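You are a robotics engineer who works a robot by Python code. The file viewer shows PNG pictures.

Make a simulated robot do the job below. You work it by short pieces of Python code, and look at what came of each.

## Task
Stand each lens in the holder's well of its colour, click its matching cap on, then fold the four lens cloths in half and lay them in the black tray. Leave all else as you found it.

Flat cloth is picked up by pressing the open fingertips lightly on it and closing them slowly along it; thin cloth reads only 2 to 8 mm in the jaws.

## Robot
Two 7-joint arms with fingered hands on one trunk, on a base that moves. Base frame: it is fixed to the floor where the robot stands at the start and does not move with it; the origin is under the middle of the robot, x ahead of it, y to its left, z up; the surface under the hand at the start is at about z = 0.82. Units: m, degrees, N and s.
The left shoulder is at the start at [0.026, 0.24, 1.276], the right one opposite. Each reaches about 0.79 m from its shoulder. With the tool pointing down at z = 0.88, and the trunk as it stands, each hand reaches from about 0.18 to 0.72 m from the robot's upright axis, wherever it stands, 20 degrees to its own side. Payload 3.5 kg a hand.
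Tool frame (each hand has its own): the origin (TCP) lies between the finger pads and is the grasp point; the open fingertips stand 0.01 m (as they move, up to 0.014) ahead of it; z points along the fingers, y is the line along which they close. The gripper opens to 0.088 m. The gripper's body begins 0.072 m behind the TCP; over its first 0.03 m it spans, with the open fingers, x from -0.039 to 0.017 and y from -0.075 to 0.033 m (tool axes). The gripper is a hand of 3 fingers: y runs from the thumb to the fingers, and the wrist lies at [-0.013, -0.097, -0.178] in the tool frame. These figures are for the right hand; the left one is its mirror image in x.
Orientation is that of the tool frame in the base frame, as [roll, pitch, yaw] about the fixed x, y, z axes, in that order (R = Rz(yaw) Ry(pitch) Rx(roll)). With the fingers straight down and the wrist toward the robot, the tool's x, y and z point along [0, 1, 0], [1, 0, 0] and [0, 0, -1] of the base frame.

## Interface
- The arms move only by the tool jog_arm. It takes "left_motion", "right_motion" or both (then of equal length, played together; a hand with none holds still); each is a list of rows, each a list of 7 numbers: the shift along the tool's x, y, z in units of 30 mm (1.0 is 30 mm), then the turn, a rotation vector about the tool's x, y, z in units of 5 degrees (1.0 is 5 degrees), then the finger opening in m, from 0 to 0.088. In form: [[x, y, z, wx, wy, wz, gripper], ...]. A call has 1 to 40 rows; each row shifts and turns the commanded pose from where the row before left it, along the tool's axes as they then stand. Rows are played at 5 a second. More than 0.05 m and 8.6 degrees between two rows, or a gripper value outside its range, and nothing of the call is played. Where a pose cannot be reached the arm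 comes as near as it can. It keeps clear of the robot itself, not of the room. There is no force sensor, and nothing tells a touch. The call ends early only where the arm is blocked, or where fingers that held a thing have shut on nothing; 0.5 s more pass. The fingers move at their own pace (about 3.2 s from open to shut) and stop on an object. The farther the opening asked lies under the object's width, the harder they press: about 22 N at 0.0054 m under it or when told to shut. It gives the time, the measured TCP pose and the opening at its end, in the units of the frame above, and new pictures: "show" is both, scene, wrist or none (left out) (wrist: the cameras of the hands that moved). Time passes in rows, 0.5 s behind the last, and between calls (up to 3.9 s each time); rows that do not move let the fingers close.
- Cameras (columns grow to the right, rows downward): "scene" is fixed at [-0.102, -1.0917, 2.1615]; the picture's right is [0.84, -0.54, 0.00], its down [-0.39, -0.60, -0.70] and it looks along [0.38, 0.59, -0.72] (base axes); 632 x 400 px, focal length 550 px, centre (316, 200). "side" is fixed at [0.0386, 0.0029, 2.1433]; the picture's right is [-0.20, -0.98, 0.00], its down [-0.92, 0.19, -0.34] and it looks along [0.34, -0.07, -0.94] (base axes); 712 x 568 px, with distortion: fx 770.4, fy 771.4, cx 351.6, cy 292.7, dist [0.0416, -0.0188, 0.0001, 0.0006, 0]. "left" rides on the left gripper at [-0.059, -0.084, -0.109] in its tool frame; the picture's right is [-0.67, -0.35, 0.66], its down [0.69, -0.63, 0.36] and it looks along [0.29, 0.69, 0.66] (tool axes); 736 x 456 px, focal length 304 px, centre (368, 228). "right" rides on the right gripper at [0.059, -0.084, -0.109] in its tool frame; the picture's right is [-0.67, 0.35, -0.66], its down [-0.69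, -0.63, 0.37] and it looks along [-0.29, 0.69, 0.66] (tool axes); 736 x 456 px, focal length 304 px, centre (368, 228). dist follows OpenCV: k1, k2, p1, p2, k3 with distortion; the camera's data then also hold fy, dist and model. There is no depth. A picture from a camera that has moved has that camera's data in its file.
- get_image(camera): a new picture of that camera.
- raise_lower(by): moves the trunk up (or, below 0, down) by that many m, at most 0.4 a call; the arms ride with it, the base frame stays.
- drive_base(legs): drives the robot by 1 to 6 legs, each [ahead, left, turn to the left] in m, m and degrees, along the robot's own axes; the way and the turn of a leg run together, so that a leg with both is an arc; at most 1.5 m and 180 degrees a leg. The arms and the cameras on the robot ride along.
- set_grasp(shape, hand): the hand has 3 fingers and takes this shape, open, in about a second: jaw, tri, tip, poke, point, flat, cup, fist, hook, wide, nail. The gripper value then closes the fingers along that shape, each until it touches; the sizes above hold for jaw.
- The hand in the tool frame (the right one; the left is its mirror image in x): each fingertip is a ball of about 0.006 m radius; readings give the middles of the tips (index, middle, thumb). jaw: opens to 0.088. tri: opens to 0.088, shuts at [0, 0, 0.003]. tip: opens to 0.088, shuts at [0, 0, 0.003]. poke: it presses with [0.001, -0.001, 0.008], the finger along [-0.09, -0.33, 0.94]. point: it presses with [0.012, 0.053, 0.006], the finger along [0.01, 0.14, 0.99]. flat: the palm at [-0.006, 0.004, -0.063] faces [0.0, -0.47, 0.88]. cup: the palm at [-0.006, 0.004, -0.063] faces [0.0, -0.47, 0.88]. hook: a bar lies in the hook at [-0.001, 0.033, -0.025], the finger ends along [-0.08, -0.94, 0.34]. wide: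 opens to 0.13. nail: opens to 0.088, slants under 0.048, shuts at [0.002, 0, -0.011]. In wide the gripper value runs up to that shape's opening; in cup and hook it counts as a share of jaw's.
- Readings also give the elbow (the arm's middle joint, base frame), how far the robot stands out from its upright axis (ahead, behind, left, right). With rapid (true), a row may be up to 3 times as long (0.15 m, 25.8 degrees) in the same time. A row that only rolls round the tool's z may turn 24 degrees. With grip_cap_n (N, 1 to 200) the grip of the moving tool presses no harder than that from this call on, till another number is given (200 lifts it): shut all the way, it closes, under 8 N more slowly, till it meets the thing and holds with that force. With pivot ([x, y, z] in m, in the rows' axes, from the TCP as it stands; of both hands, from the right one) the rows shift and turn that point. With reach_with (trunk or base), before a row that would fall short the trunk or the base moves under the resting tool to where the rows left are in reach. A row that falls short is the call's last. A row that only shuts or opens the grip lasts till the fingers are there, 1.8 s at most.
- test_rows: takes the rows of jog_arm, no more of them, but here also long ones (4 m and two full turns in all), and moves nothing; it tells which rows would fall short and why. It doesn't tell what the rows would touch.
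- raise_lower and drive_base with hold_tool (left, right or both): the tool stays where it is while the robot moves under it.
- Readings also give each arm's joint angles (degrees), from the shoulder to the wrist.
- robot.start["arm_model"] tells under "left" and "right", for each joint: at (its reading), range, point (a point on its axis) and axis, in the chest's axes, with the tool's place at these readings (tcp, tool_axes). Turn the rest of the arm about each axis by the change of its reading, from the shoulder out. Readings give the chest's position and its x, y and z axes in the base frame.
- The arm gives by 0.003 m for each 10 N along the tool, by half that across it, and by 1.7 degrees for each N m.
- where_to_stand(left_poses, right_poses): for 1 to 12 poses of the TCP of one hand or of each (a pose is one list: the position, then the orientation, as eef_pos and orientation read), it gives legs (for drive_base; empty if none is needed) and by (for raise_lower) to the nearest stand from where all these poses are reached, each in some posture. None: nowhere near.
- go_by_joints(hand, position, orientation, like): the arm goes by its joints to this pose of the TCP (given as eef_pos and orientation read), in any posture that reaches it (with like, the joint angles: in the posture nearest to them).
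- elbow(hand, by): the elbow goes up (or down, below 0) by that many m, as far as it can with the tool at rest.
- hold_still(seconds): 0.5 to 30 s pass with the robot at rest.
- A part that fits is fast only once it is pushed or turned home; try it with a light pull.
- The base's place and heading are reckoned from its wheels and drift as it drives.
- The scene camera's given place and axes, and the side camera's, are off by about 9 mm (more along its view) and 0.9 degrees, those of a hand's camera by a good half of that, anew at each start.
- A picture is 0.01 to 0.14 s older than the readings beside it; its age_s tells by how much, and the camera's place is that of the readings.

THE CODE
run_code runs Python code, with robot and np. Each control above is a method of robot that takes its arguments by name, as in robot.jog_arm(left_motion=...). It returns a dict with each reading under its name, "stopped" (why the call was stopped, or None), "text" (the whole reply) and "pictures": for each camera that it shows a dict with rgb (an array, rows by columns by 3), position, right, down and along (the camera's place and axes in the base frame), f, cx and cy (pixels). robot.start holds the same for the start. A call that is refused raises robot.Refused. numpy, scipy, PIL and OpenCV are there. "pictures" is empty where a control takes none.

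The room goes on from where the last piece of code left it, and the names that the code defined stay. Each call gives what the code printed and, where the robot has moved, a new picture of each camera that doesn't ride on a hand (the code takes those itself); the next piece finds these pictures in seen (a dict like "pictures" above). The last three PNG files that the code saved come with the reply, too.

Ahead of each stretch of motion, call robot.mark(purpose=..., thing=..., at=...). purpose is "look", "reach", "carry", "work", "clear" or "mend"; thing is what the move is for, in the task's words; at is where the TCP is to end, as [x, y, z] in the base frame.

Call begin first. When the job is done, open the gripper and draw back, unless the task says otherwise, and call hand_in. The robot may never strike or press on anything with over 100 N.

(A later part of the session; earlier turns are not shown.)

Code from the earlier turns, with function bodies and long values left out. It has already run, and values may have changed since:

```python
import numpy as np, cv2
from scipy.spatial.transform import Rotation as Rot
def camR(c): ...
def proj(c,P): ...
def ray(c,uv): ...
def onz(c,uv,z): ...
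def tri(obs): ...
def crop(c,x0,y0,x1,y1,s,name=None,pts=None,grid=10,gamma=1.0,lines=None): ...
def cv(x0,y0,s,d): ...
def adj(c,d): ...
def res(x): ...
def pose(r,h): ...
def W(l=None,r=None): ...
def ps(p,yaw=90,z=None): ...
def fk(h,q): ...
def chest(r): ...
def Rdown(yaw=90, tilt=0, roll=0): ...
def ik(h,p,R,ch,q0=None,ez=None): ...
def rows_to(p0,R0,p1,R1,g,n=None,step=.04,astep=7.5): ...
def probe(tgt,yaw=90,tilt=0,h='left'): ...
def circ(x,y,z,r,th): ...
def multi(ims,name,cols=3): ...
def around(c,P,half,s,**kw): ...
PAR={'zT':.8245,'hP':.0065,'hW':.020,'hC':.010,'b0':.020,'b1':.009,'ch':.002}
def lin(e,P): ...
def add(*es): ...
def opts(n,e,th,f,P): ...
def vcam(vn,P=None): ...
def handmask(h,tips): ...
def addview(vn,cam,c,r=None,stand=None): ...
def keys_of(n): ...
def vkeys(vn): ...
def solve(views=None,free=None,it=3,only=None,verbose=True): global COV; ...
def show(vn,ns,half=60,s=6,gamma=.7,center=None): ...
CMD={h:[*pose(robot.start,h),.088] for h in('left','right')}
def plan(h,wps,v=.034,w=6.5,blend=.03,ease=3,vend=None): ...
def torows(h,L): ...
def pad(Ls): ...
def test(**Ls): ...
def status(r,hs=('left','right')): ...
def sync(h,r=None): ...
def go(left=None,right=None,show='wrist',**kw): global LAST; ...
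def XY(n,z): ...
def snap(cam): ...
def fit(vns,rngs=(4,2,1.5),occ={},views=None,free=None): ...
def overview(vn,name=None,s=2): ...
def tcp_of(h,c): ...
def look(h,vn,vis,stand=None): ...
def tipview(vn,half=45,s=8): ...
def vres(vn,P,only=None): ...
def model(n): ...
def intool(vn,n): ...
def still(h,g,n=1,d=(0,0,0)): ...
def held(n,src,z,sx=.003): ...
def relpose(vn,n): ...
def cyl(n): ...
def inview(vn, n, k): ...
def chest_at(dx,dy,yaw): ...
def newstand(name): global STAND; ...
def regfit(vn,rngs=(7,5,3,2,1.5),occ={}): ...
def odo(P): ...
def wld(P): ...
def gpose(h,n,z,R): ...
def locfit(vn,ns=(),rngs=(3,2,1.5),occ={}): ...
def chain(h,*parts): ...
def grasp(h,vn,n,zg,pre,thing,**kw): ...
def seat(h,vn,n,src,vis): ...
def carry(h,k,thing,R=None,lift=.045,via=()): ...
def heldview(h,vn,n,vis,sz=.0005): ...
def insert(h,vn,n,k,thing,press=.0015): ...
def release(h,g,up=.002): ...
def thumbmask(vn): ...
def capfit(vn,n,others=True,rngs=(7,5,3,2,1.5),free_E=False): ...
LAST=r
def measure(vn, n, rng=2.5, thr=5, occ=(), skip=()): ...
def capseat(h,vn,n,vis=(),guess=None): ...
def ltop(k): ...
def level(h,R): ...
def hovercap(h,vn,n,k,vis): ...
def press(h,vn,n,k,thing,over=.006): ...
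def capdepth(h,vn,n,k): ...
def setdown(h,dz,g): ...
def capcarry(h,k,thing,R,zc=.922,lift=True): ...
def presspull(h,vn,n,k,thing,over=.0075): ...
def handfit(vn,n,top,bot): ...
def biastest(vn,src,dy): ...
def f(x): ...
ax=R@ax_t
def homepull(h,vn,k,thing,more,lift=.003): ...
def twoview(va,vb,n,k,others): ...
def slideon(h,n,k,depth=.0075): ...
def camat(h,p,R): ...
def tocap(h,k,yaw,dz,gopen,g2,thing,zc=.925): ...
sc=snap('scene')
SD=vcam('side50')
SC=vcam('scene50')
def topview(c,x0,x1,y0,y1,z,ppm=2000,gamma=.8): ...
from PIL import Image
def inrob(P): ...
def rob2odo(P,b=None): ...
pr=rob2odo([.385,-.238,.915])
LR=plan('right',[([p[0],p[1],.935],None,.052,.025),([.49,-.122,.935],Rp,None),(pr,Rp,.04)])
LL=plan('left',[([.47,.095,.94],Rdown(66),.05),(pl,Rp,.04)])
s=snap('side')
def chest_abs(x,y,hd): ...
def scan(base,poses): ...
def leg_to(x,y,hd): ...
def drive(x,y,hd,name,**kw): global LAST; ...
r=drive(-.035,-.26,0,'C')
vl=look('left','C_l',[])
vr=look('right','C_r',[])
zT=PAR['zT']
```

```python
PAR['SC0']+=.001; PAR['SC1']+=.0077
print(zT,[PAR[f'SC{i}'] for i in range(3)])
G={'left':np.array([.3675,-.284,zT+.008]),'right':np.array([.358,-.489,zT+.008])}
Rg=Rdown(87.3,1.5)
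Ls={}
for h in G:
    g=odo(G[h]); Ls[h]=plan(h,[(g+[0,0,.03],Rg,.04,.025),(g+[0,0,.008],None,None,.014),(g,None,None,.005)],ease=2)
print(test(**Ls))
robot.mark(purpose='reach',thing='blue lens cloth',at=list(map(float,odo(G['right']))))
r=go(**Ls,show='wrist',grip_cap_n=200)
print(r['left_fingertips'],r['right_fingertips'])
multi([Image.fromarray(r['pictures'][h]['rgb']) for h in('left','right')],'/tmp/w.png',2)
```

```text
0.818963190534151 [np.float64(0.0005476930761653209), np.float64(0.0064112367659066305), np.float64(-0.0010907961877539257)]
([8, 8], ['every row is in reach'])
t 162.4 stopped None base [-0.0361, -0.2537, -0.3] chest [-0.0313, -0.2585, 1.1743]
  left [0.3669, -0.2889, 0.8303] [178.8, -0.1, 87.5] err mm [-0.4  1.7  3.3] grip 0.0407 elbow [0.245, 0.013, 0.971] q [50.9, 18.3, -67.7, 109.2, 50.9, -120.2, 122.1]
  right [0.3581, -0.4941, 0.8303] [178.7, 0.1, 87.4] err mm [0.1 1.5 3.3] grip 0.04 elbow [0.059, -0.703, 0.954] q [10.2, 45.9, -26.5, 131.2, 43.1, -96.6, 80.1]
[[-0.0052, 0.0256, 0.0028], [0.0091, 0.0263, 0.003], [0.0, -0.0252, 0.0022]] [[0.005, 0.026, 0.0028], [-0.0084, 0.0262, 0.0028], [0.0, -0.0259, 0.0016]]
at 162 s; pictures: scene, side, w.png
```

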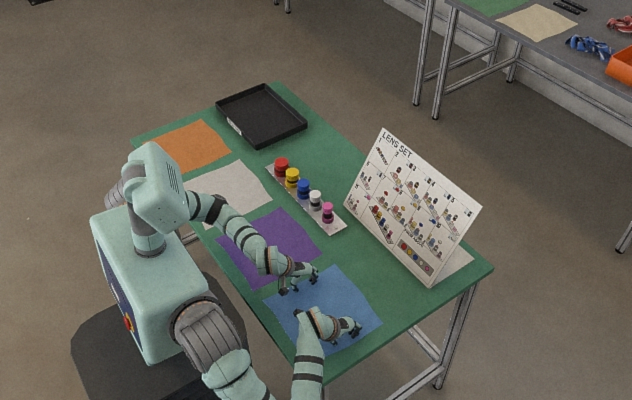

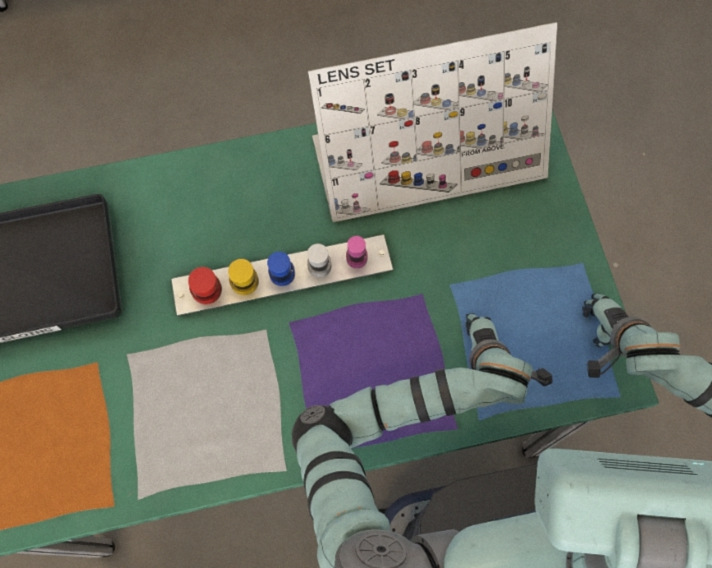

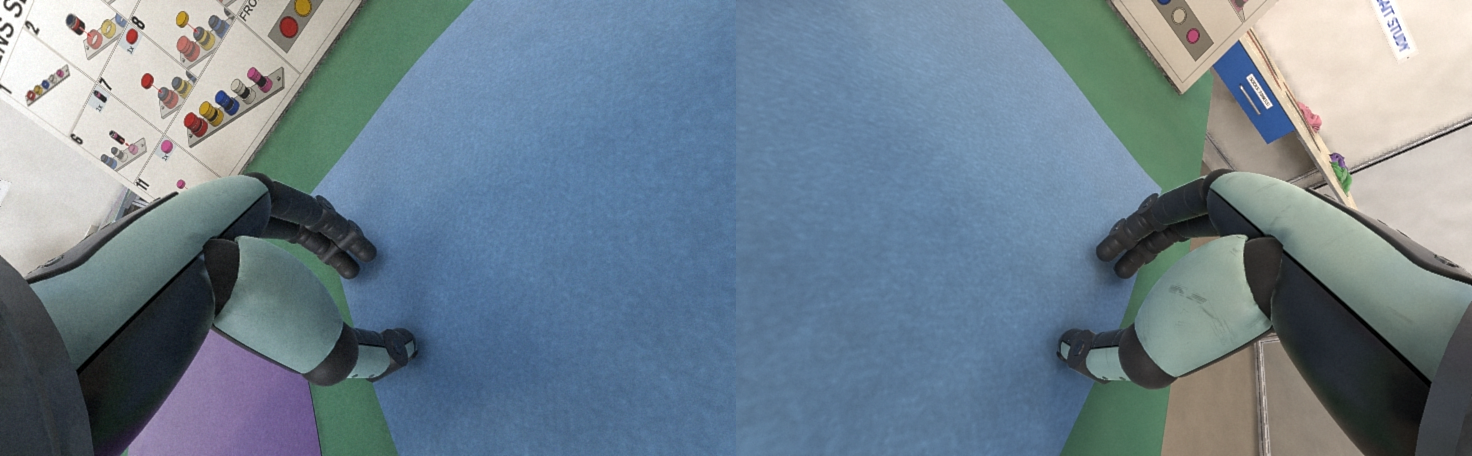

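```python
def pinch(h,dz=0.,g0=.04):
    p,R,_=CMD[h]; q=p+[0,0,dz]
    return [(q,R,float(max(g,0))) for g in list(np.arange(g0-.004,-.001,-.004))+[0]]
robot.mark(purpose='work',thing='blue lens cloth',at=list(map(float,CMD['right'][0])))
r=go(left=pinch('left',.0012),right=pinch('right',.0012),show='wrist')
print(r['left_fingertips'],r['right_fingertips'])
multi([Image.fromarray(r['pictures'][h]['rgb']) for h in('left','right')],'/tmp/w.png',2)
multi([crop(r['pictures']['left'],280,200,480,400,4),crop(r['pictures']['right'],256,200,456,400,4)],'/tmp/w2.png',2)
```

```text
t 163.9 stopped stopped in row 2 (right hand): the held thing left the tool; the commanded pose is now the measured one base [-0.0361, -0.2537, -0.3] chest [-0.0295, -0.2588, 1.1741]
  left [0.3675, -0.2893, 0.8308] [178.4, 0.1, 87.6] err mm [0.2 1.3 2.6] grip 0.0329 elbow [0.244, 0.013, 0.97] q [50.8, 18.3, -67.8, 109.6, 50.3, -120.4, 122.4]
  right [0.3595, -0.4946, 0.8306] [178.5, 0.1, 87.4] err mm [1.5 1.  2.4] grip 0.0326 elbow [0.058, -0.704, 0.954] q [10.2, 46.0, -26.4, 131.4, 42.9, -96.6, 80.1]
clock: 163.9
left_eef_pos: [0.3675, -0.2893, 0.8308]
left_orientation: [178.4, 0.1, 87.6]
left_grip_width: 0.0329
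left_shape: jaw
left_fingertips: [[-0.005, 0.0229, 0.0034], [0.009, 0.024, 0.0046], [-0.0002, -0.0216, 0.0025]]
left_joint angles: [50.8, 18.3, -67.8, 109.6, 50.3, -120.4, 122.4]
left_elbow: [0.244, 0.013, 0.97]
right_eef_pos: [0.3595, -0.4946, 0.8306]
right_orientation: [178.5, 0.1, 87.4]
right_grip_width: 0.0326
right_shape: jaw
right_fingertips: [[0.0053, 0.0216, 0.0026], [-0.0079, 0.022, 0.0028], [-0.0001, -0.022, 0.0023]]
right_joint angles: [10.2, 46.0, -26.4, 131.4, 42.9, -9
[[-0.005, 0.0229, 0.0034], [0.009, 0.024, 0.0046], [-0.0002, -0.0216, 0.0025]] [[0.0053, 0.0216, 0.0026], [-0.0079, 0.022, 0.0028], [-0.0001, -0.022, 0.0023]]
at 164 s; pictures: scene, side, w.png, w2.png
```

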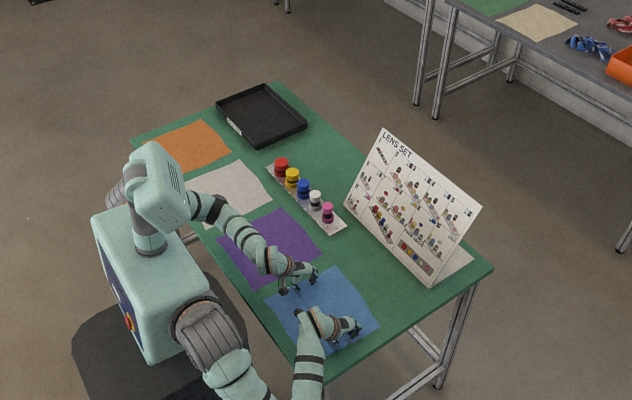

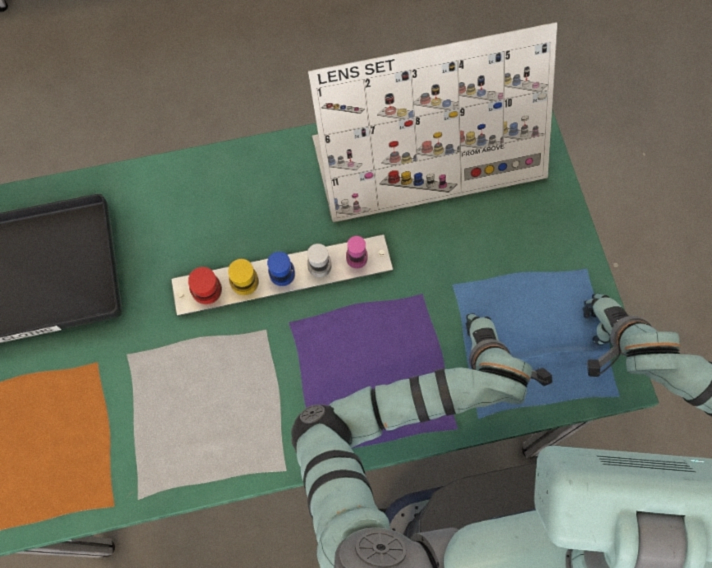

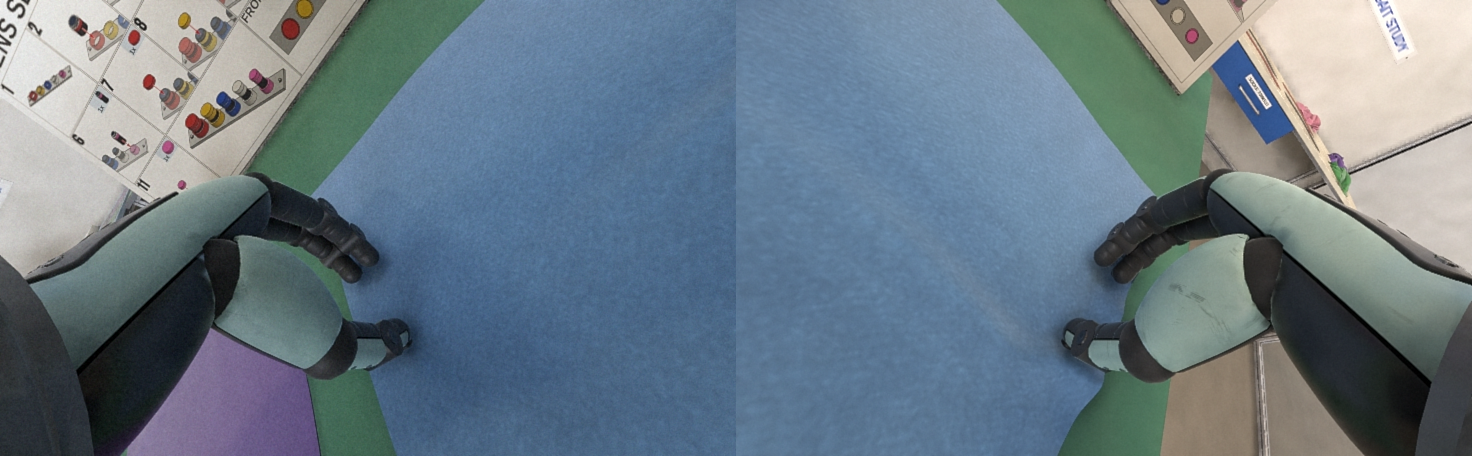

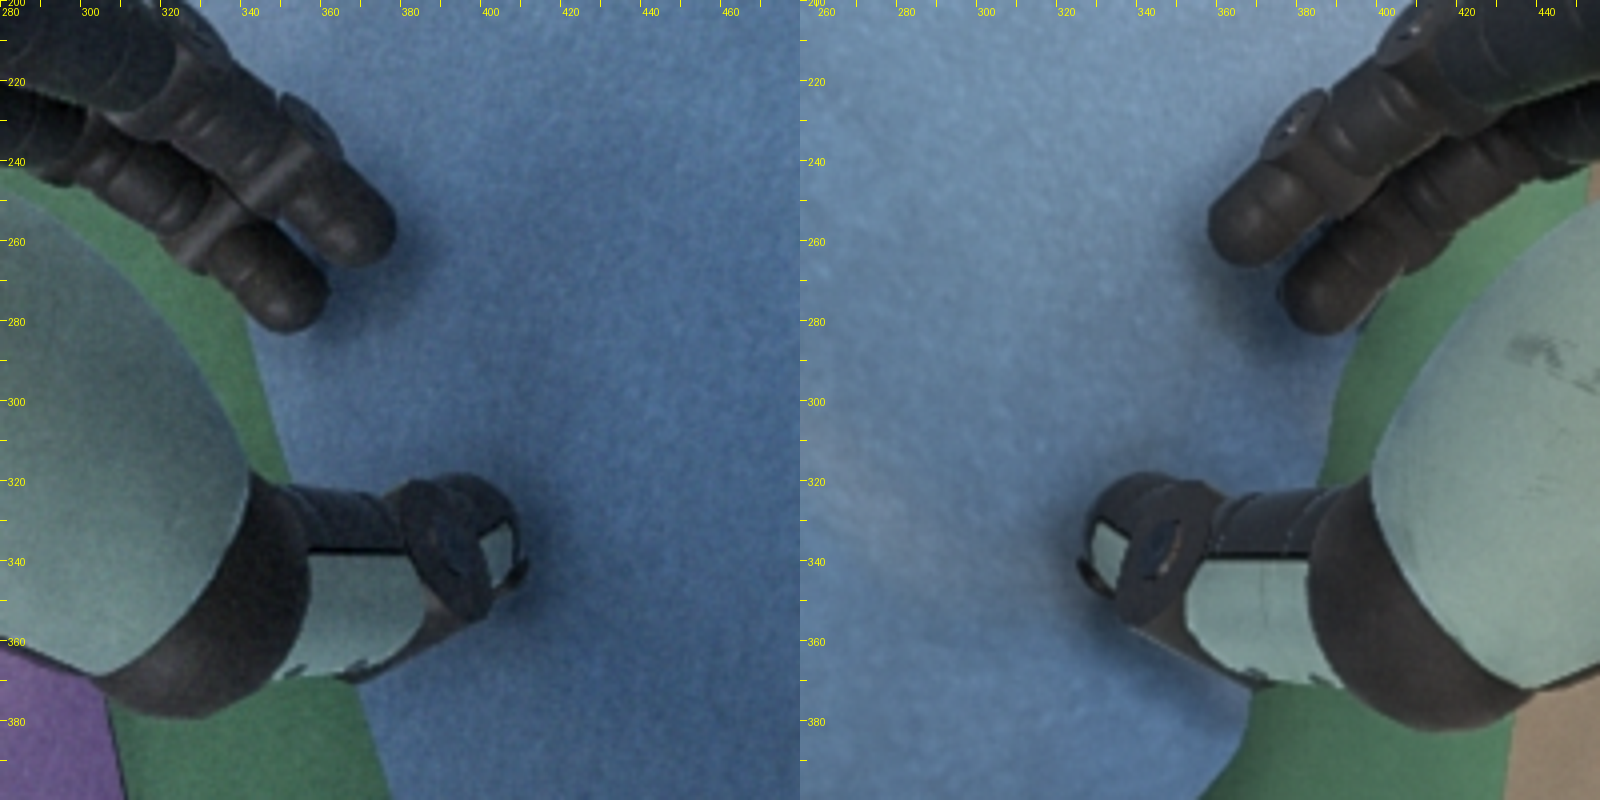

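```python
print(r['text'][600:])
t=robot.test_rows(left_motion=[[0,0,0,0,0,0,.03]],right_motion=[[0,0,0,0,0,0,.03]]); print(t['text'])
for h in('left','right'): print(tcp_of(h,snap(h))[0])
s=snap('side'); c=dict(SD); c['rgb']=s['rgb']
im1=topview(c,.18,.55,-.58,-.2,zT,2200)
im1.save('/tmp/tv.png')
```

```text
6.6, 80.1]
right_elbow: [0.058, -0.704, 0.954]
left joints allow a turn about the tool's z of: [80.0, -40.0]
right joints allow a turn about the tool's z of: [80.0, -300.0]
trunk travel left (down, up): [-0.25, 0.204]
robot x, y, heading: [-0.0361, -0.2537, -0.3]
stands out: [0.46, 0.26, 0.33, 0.52]
chest position: [-0.0295, -0.2588, 1.1741]
chest axes: [[0.9935, -0.0049, -0.1136], [0.005, 1.0, 0.0008], [0.1136, -0.0014, 0.9935]]
stopped in row 2 (right hand): the held thing left the tool; the commanded pose is now the measured one
every row is in reach
left fingertips at the last pose, as now bent (base frame): [[0.389, -0.296, 0.827], [0.392, -0.282, 0.826], [0.345, -0.289, 0.825]]
right fingertips at the last pose, as now bent (base frame): [[0.381, -0.491, 0.827], [0.38, -0.505, 0.827], [0.335, -0.494, 0.826]]
[ 0.3681 -0.2891  0.8309]
[ 0.3597 -0.4947  0.831 ]
at 164 s; pictures: scene, side, tv.png
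```

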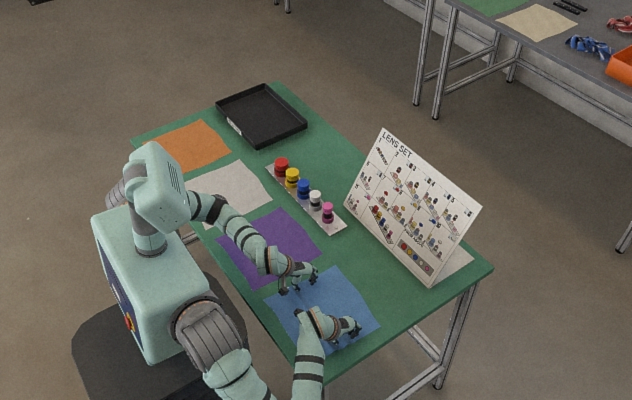

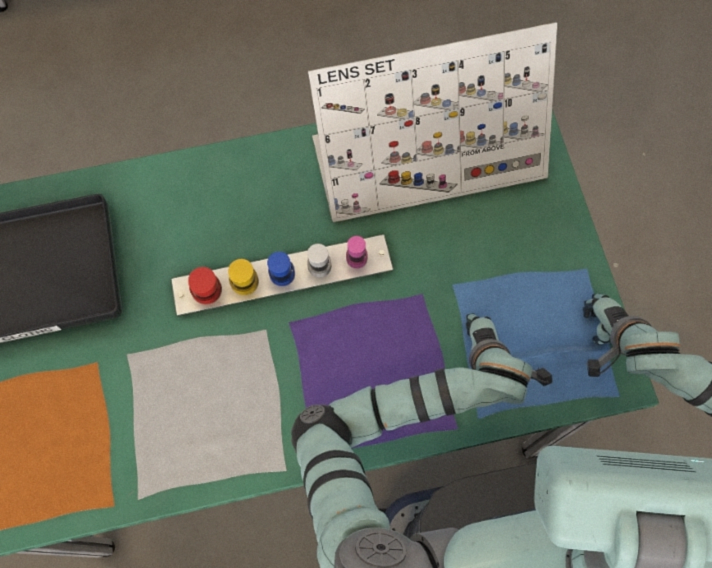

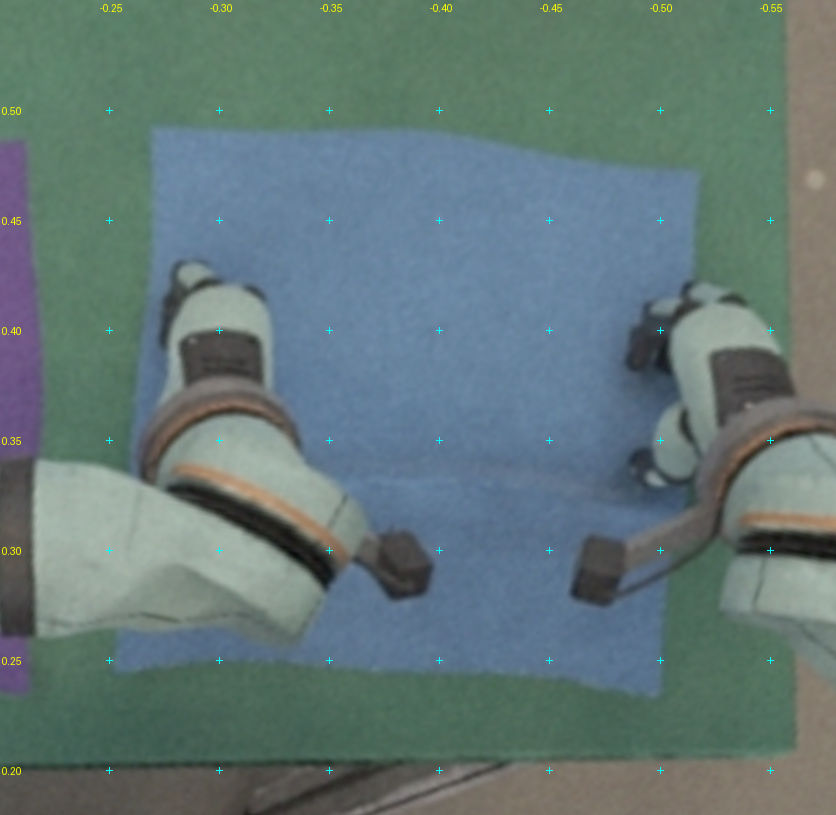

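```python
import re,ast
def resync():
    """commanded TCP from test_rows' fingertips (dithered to beat the rounding)"""
    out={}
    for h in('left','right'):
        p,R=pose(LAST,h); tips=np.array(LAST[h+'_fingertips']); E=[]
        for k in range(5):
            d=np.ones(3)*k*.0002
            t=robot.test_rows(**{h+'_motion':[list(map(float,R.T@d/.03))+[0,0,0,float(LAST[h+'_grip_width'])]]})['text']
            l=[x for x in t.split('\n') if x.startswith(h+' fingertips')][0]
            T=np.array(ast.literal_eval(l[l.index('[['):])); E.append((T-tips@R.T).mean(0)-d)
        CMD[h][0]=np.mean(E,0); CMD[h][1]=R; out[h]=CMD[h][0]
    return out
print(resync())
for h in CMD: CMD[h][2]=.032
Ls={h:pinch(h,.8285-CMD[h][0][2],.032) for h in CMD}
r=go(**Ls,show='wrist')
print(r['left_fingertips'],r['right_fingertips'])
multi([Image.fromarray(r['pictures'][h]['rgb']) for h in('left','right')],'/tmp/w.png',2)
multi([crop(r['pictures']['left'],280,200,480,400,4),crop(r['pictures']['right'],256,200,456,400,4)],'/tmp/w2.png',2)
def sidetop(x0,x1,y0,y1,z,ppm=2000,gamma=.8,cam='side'):
    c=dict(SD if cam=='side' else SC); c['rgb']=snap(cam)['rgb']; return topview(c,x0,x1,y0,y1,z,ppm,gamma)
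sidetop(.18,.55,-.58,-.2,zT,2200).save('/tmp/tv.png')
```

```text
{'left': array([ 0.3668, -0.2902,  0.8292]), 'right': array([ 0.358 , -0.4958,  0.8289])}
t 169.1 stopped stopped in row 8 (right hand): the held thing left the tool; the commanded pose is now the measured one base [-0.0361, -0.2537, -0.3] chest [-0.0309, -0.2588, 1.174]
  left [0.3664, -0.2894, 0.8305] [178.4, 0.1, 87.5] err mm [-0.4  0.8  2. ] grip 0.0 elbow [0.244, 0.013, 0.97] q [50.8, 18.4, -67.9, 109.6, 50.2, -120.1, 122.3]
  right [0.3578, -0.4943, 0.8301] [178.4, 0.1, 87.4] err mm [-0.2  1.5  1.6] grip 0.0 elbow [0.058, -0.703, 0.953] q [10.1, 45.9, -26.5, 131.4, 42.6, -96.5, 80.1]
clock: 169.1
left_eef_pos: [0.3664, -0.2894, 0.8305]
left_orientation: [178.4, 0.1, 87.5]
left_grip_width: 0.0
left_shape: jaw
left_fingertips: [[-0.0051, 0.0027, 0.004], [0.0082, -0.0023, 0.0027], [-0.0001, -0.0019, 0.0028]]
left_joint angles: [50.8, 18.4, -67.9, 109.6, 50.2, -120.1, 122.3]
left_elbow: [0.244, 0.013, 0.97]
right_eef_pos: [0.3578, -0.4943, 0.8301]
right_orientation: [178.4, 0.1, 87.4]
right_grip_width: 0.0
right_shape: jaw
right_fingertips: [[0.0056, 0.0023, 0.0032], [-0.01, 0.0016, 0.0031], [-0.0016, 0.0011, 0.0019]]
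right_joint angles: [10.1, 45.9, -26.5, 131.4, 42.6, -96.5,
[[-0.0051, 0.0027, 0.004], [0.0082, -0.0023, 0.0027], [-0.0001, -0.0019, 0.0028]] [[0.0056, 0.0023, 0.0032], [-0.01, 0.0016, 0.0031], [-0.0016, 0.0011, 0.0019]]
at 171 s; pictures: scene, side, w.png, w2.png, tv.png
```

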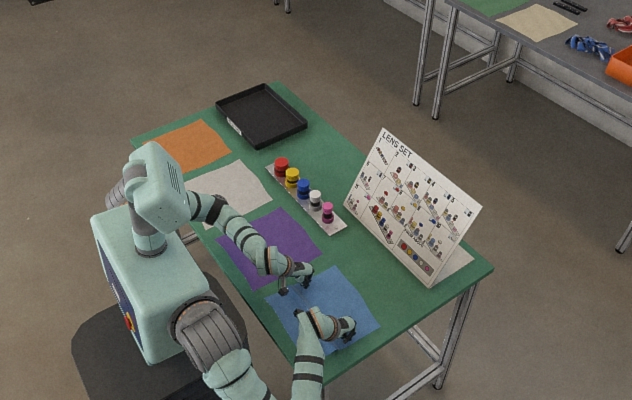

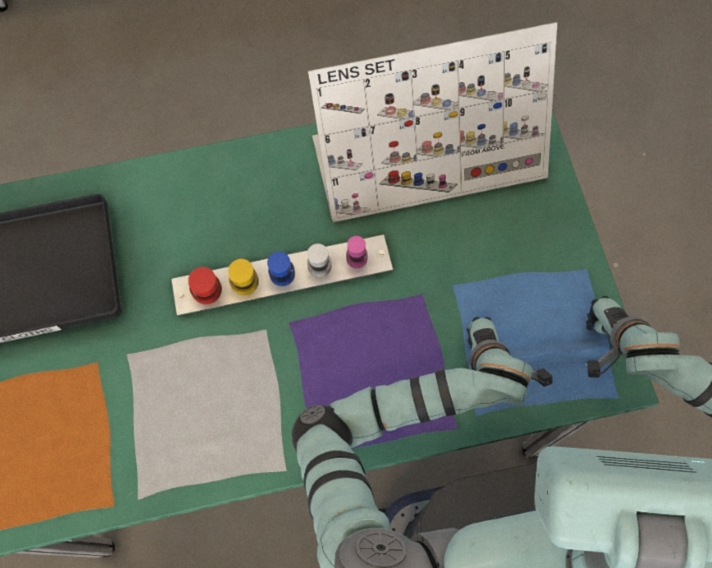

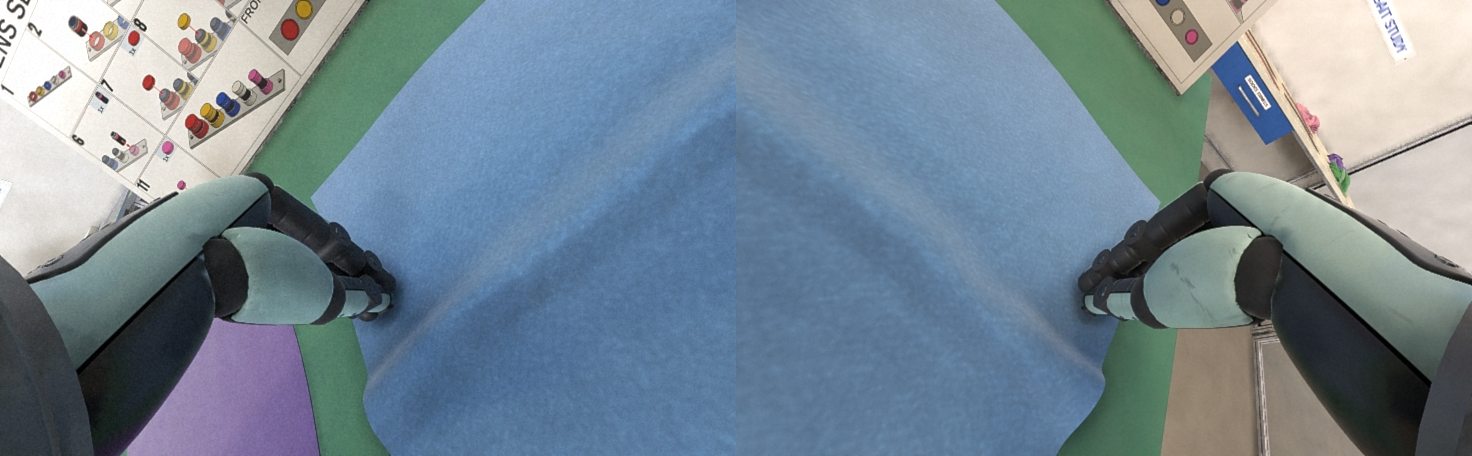

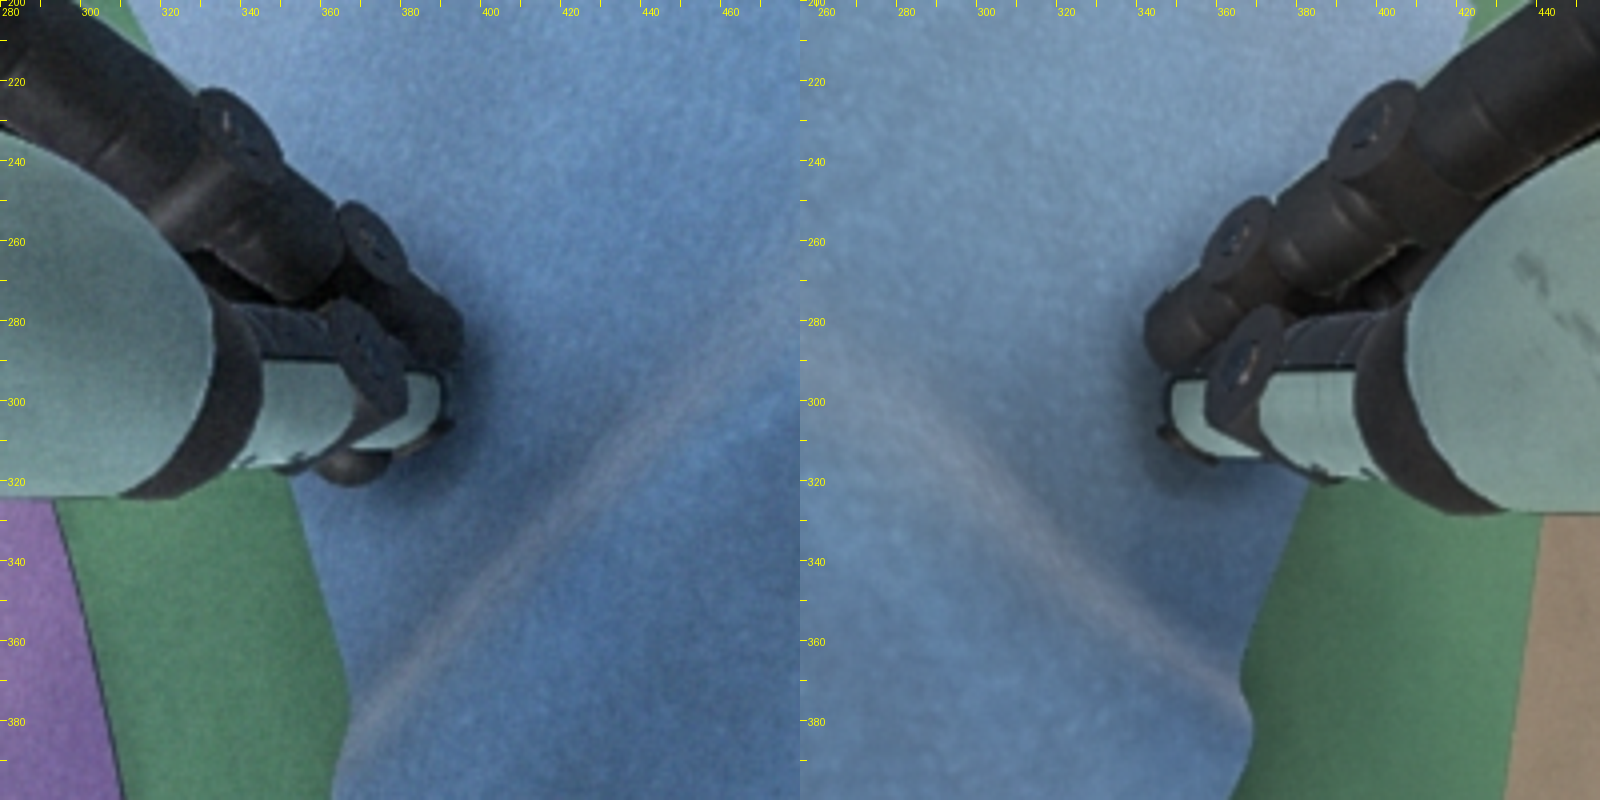

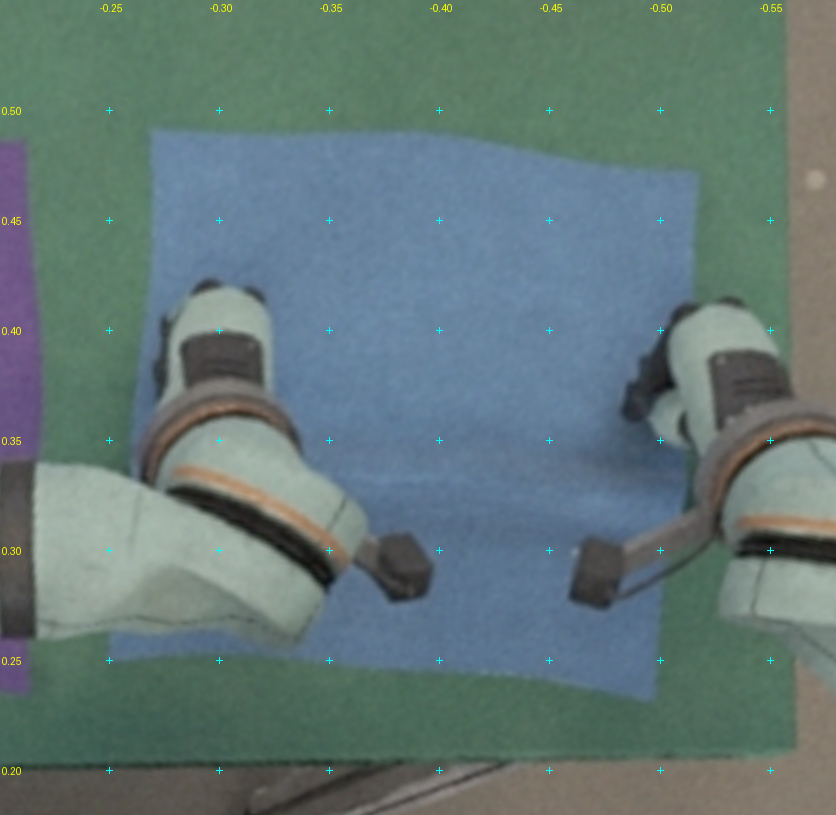

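```python
print(resync())
vl=look('left','C_l2',[]); vr=look('right','C_r2',[])
def bluemask(rgb):
    a=cv2.GaussianBlur(rgb.astype(np.float32),(0,0),.8); return a[...,2]-a[...,1]
import matplotlib
matplotlib.use('Agg'); import matplotlib.pyplot as plt
fig,ax=plt.subplots(2,1,figsize=(12,7))
for i,(vn,vn0,sg) in enumerate((('C_l2','C_l',1),('C_r2','C_r',-1))):
    c=vcam(vn); m=bluemask(c['rgb']); E=[]
    for v in range(300,455):
        row=m[v]; rng=range(430,300,-1) if sg>0 else range(300,430)
        for u in rng:
            if row[u]<0:
                u0=u+sg; f=row[u0]/(row[u0]-row[u]); 
                if c['rgb'][v,u-2*sg,1]>c['rgb'][v,u-2*sg,0]+15: E.append((u0-sg*f+.5,v+.5))
                break
    E=np.array(E); 
    c0=vcam(vn0); m0=bluemask(c0['rgb']); E0=[]
    for v in range(235,455):
        row=m0[v]; rng=range(600,300,-1) if sg>0 else range(100,430)
        for u in rng:
            if row[u]<0: u0=u+sg; f=row[u0]/(row[u0]-row[u]); E0.append((u0-sg*f+.5,v+.5)); break
    P0=onz(c0,np.array(E0),zT); o=np.argsort(P0[:,0]); P0=P0[o]
    d=ray(c,E); p=np.array(c['position']); P=onz(c,E,zT)
    for it in range(6):
        y=np.interp(P[:,0],P0[:,0],P0[:,1]); P=p+d*((y-p[1])/d[:,1])[:,None]
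    ax[i].plot(P[:,0],P[:,2]-zT,'.'); ax[i].set_aspect('equal'); ax[i].grid()
plt.savefig('/tmp/pl.png')
sc=snap('scene'); crop(sc,255,255,390,375,8,'/tmp/sc.png')
```

```text
{'left': array([ 0.3684, -0.2894,  0.8304]), 'right': array([ 0.358, -0.495,  0.83 ])}
C_l2 tcp [ 0.367  -0.2894  0.8301] minus cmd mm [-1.4  0.  -0.3] deg [-0.02  0.03  0.  ]
C_r2 tcp [ 0.3589 -0.4944  0.8303] minus cmd mm [1.  0.5 0.3] deg [0.01 0.07 0.04]
Traceback (most recent call last):
  File "code86", line 5, in <module>
    import matplotlib
ModuleNotFoundError: No module named 'matplotlib'
at 180 s; pictures: scene, side
```

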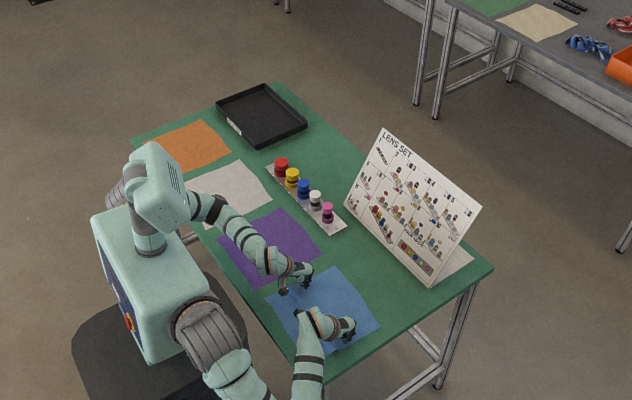

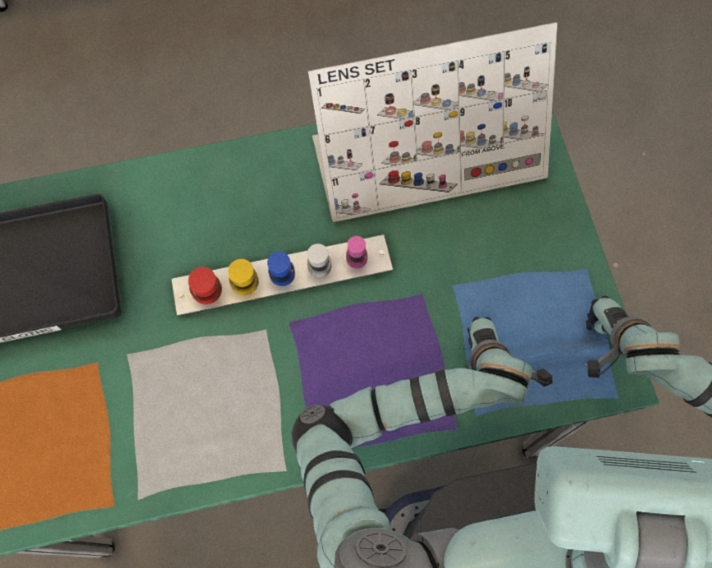

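```python
for i,(vn,vn0,sg) in enumerate((('C_l2','C_l',1),('C_r2','C_r',-1))):
    c=vcam(vn); m=bluemask(c['rgb']); E=[]
    for v in range(300,455):
        row=m[v]; rng=range(430,300,-1) if sg>0 else range(300,430)
        for u in rng:
            if row[u]<0:
                u0=u+sg; f=row[u0]/(row[u0]-row[u]); 
                if int(c['rgb'][v,u-2*sg,1])>int(c['rgb'][v,u-2*sg,0])+15: E.append((u0-sg*f+.5,v+.5))
                break
    E=np.array(E); 
    c0=vcam(vn0); m0=bluemask(c0['rgb']); E0=[]
    for v in range(235,455):
        row=m0[v]; rng=range(600,300,-1) if sg>0 else range(100,430)
        for u in rng:
            if row[u]<0: u0=u+sg; f=row[u0]/(row[u0]-row[u]); E0.append((u0-sg*f+.5,v+.5)); break
    P0=onz(c0,np.array(E0),zT); o=np.argsort(P0[:,0]); P0=P0[o]
    d=ray(c,E); p=np.array(c['position']); P=onz(c,E,zT)
    for it in range(6):
        y=np.interp(P[:,0],P0[:,0],P0[:,1]); P=p+d*((y-p[1])/d[:,1])[:,None]
    print(vn); print(np.c_[P[::7,0]*1000,(P[::7,2]-zT)*1000].round(1).tolist())
sc=snap('scene'); crop(sc,255,255,390,375,8,'/tmp/sc.png')
```

```text
C_l2
[[375.4, -0.3], [371.0, -0.1], [367.0, 0.0], [363.1, -0.0], [359.2, 0.1], [355.5, 0.0], [351.8, 0.3], [348.2, 0.6], [344.8, 1.2], [341.4, 3.1], [338.1, 6.1], [335.0, 8.6], [332.1, 10.1], [329.3, 10.7], [326.5, 11.1], [323.9, 11.0], [321.3, 10.1], [318.8, 8.5], [316.3, 6.8], [313.8, 5.2]]
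C_r2
[[363.8, -1.9], [359.4, -1.9], [355.0, -1.8], [350.8, -1.6], [346.7, -1.4], [342.7, -0.8], [338.9, -0.2], [335.1, 1.0], [331.4, 4.2], [327.9, 7.7], [324.7, 9.0], [321.7, 9.0], [318.8, 8.5], [316.0, 7.7], [313.3, 6.2], [310.6, 4.5], [307.9, 2.5], [305.2, 0.5], [302.7, -0.8], [300.2, -1.6]]
at 182 s; pictures: sc.png
```

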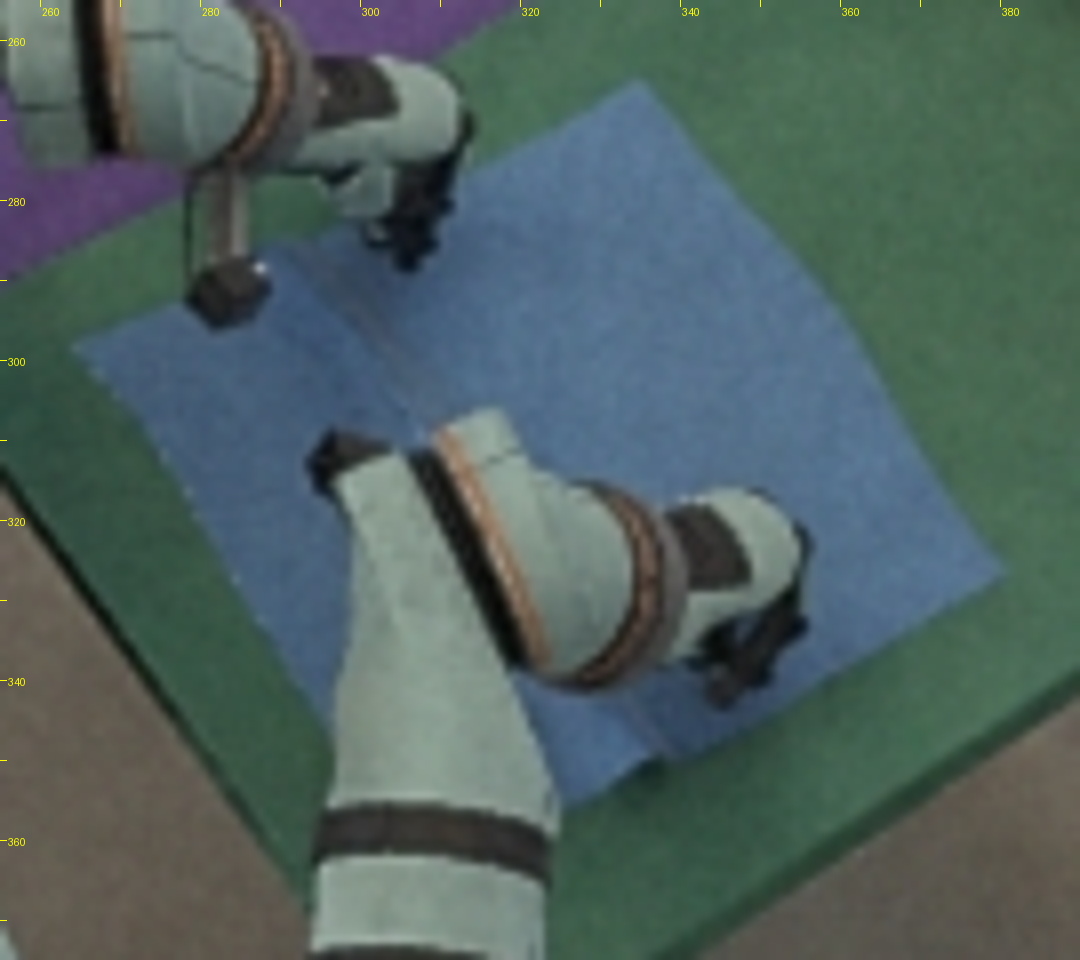

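```python
G={'left':np.array([.3700,-.287,.8293]),'right':np.array([.353,-.489,.8293])}
Rg=Rdown(86.5,1.2)
Ls={}
for h in G:
    g=odo(G[h]); p,R,_=CMD[h]; up=g+[0,0,.018]
    Ls[h]=[(p+[0,0,.008],R,.005),((p+g)/2+[0,0,.016],Rg,.02),(up,Rg,.04),(up,Rg,.065),(up,Rg,.088),(g+[0,0,.011],Rg,.088),(g+[0,0,.005],Rg,.088),(g+[0,0,.002],Rg,.088),(g,Rg,.088)]
robot.mark(purpose='mend',thing='blue lens cloth',at=list(map(float,odo(G['right']))))
r=go(**Ls,show='wrist')
print(r['left_fingertips'],r['right_fingertips'])
def wp(r=None,name='/tmp/w.png'):
    P={h:(r['pictures'][h] if r and h in r['pictures'] else snap(h)) for h in('left','right')}
    multi([Image.fromarray(P[h]['rgb']) for h in('left','right')],name,2); return P
wp(r)
sidetop(.18,.55,-.58,-.2,zT,2200).save('/tmp/tv.png')
```

```text
t 186.3 stopped None base [-0.0361, -0.2537, -0.3] chest [-0.0298, -0.2589, 1.1741]
  left [0.3685, -0.2938, 0.8291] [178.8, 0.0, 86.5] err mm [-1.3 -0.2 -0.2] grip 0.0858 elbow [0.244, 0.01, 0.97] q [50.9, 17.8, -67.6, 108.6, 49.9, -118.9, 120.5]
  right [0.3537, -0.495, 0.8295] [179.0, -0.2, 86.5] err mm [0.7 0.6 0.2] grip 0.0818 elbow [0.054, -0.702, 0.952] q [9.2, 45.6, -26.1, 132.1, 42.9, -97.6, 81.0]
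[[-0.0049, 0.0495, 0.002], [0.0095, 0.0503, 0.0029], [0.0011, -0.0519, 0.001]] [[0.0053, 0.0453, 0.0033], [-0.0108, 0.05, 0.003], [-0.0012, -0.05, 0.0006]]
at 188 s; pictures: scene, side, w.png, tv.png
```

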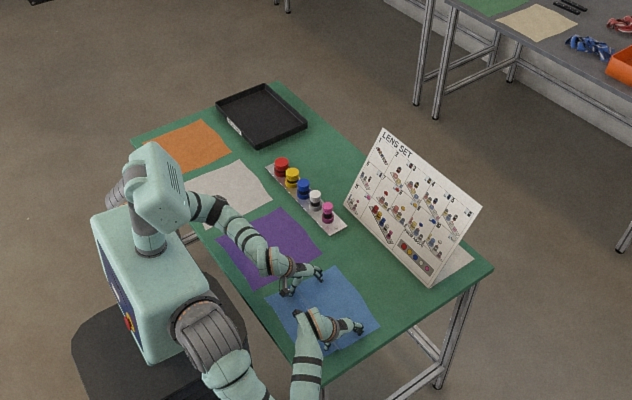

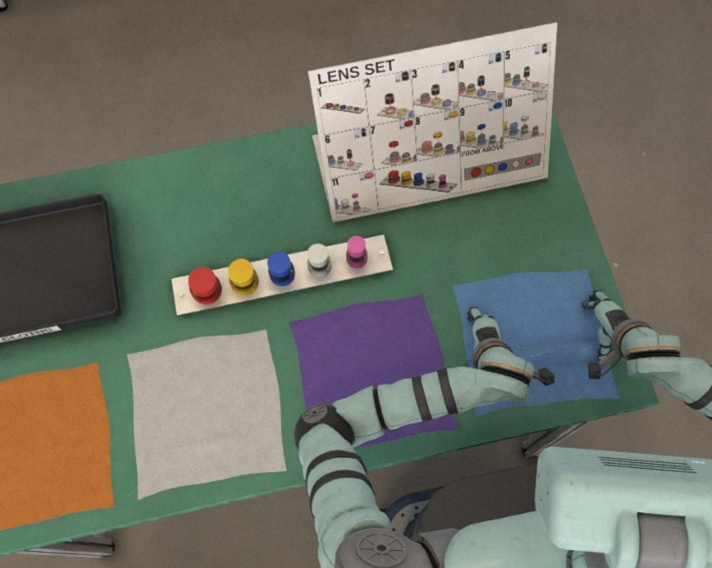

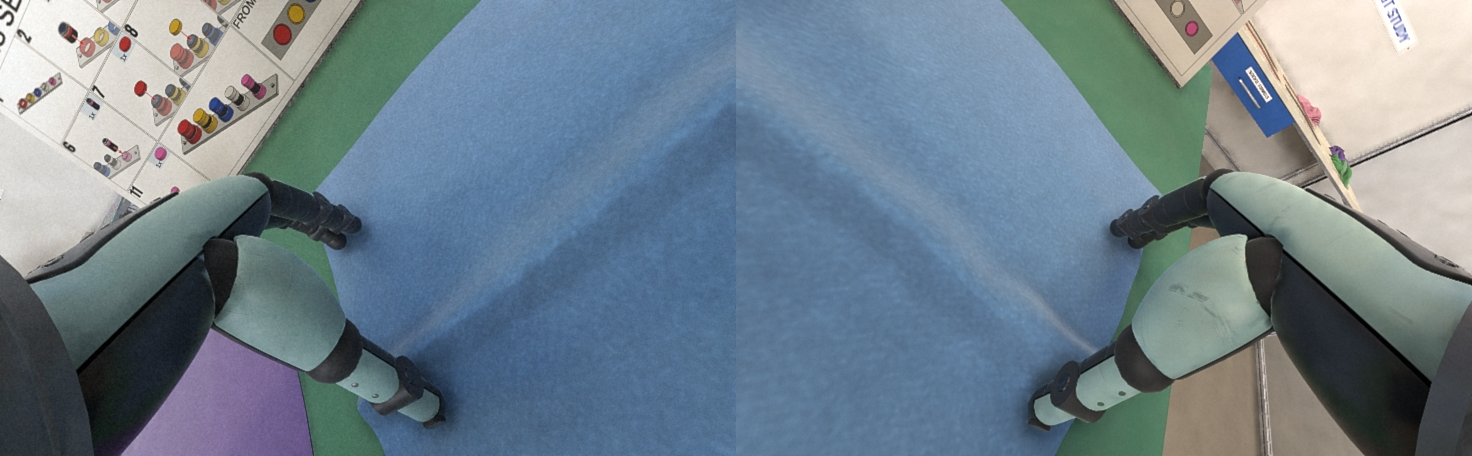

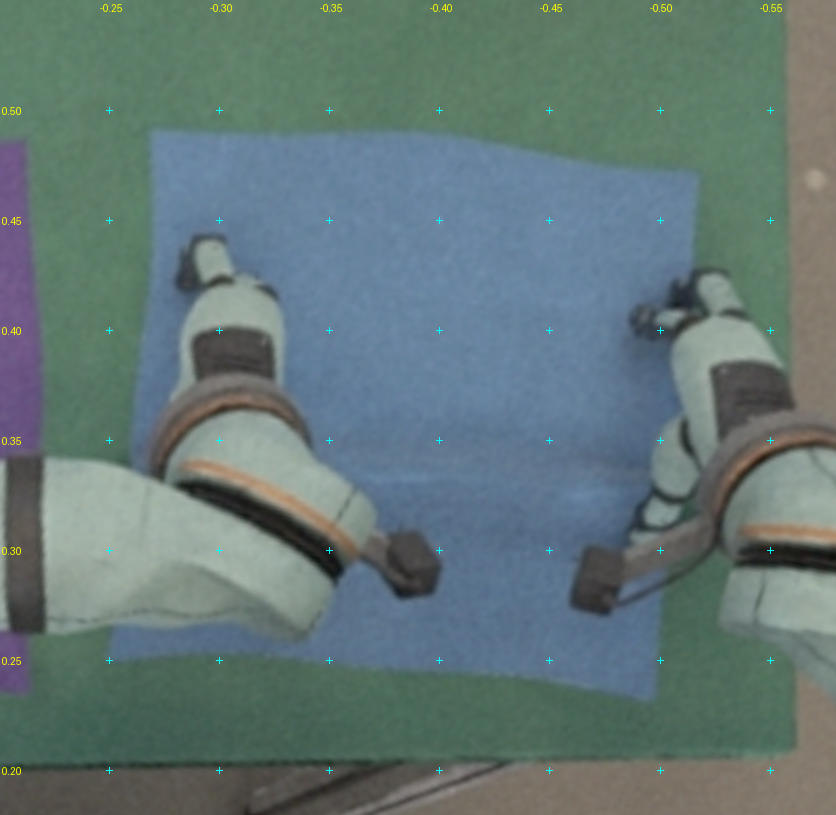

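```python
def closing(h,g0,g1,z,step=.004):
    p,R,_=CMD[h]; q=np.array([p[0],p[1],z]); n=int(round((g0-g1)/step))
    return [(q,R,float(g)) for g in np.linspace(g0,g1,n+1)[1:]]
robot.mark(purpose='work',thing='blue lens cloth',at=list(map(float,CMD['right'][0])))
r=go(left=closing('left',.084,.056,.8286),right=closing('right',.084,.056,.8286),show='wrist')
print(r['left_fingertips'],r['right_fingertips'])
wp(r)
sidetop(.18,.55,-.58,-.2,zT,2200).save('/tmp/tv.png')
```

```text
t 192.7 stopped stopped in row 6 (left hand): the held thing left the tool; the commanded pose is now the measured one base [-0.0361, -0.2537, -0.3] chest [-0.0299, -0.2592, 1.1739]
  left [0.3698, -0.2954, 0.8307] [178.8, 0.0, 86.5] err mm [ 0.  -1.8  2.1] grip 0.064 elbow [0.245, 0.008, 0.97] q [51.1, 17.5, -67.3, 108.4, 50.1, -119.1, 120.3]
  right [0.3546, -0.4959, 0.8308] [179.0, -0.2, 86.5] err mm [ 1.6 -0.3  2.2] grip 0.064 elbow [0.055, -0.703, 0.952] q [9.4, 45.7, -25.8, 132.1, 43.4, -97.8, 81.0]
clock: 192.7
left_eef_pos: [0.3698, -0.2954, 0.8307]
left_orientation: [178.8, 0.0, 86.5]
left_grip_width: 0.064
left_shape: jaw
left_fingertips: [[-0.005, 0.036, 0.003], [0.0097, 0.0356, 0.003], [-0.0001, -0.045, 0.0015]]
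left_joint angles: [51.1, 17.5, -67.3, 108.4, 50.1, -119.1, 120.3]
left_elbow: [0.245, 0.008, 0.97]
right_eef_pos: [0.3546, -0.4959, 0.8308]
right_orientation: [179.0, -0.2, 86.5]
right_grip_width: 0.064
right_shape: jaw
right_fingertips: [[0.0044, 0.0375, 0.0035], [-0.0088, 0.0364, 0.0028], [0.0, -0.045, 0.0006]]
right_joint angles: [9.4, 45.7, -25.8, 132.1, 43.4, -97.8, 81
[[-0.005, 0.036, 0.003], [0.0097, 0.0356, 0.003], [-0.0001, -0.045, 0.0015]] [[0.0044, 0.0375, 0.0035], [-0.0088, 0.0364, 0.0028], [0.0, -0.045, 0.0006]]
at 193 s; pictures: scene, side, w.png, tv.png
```

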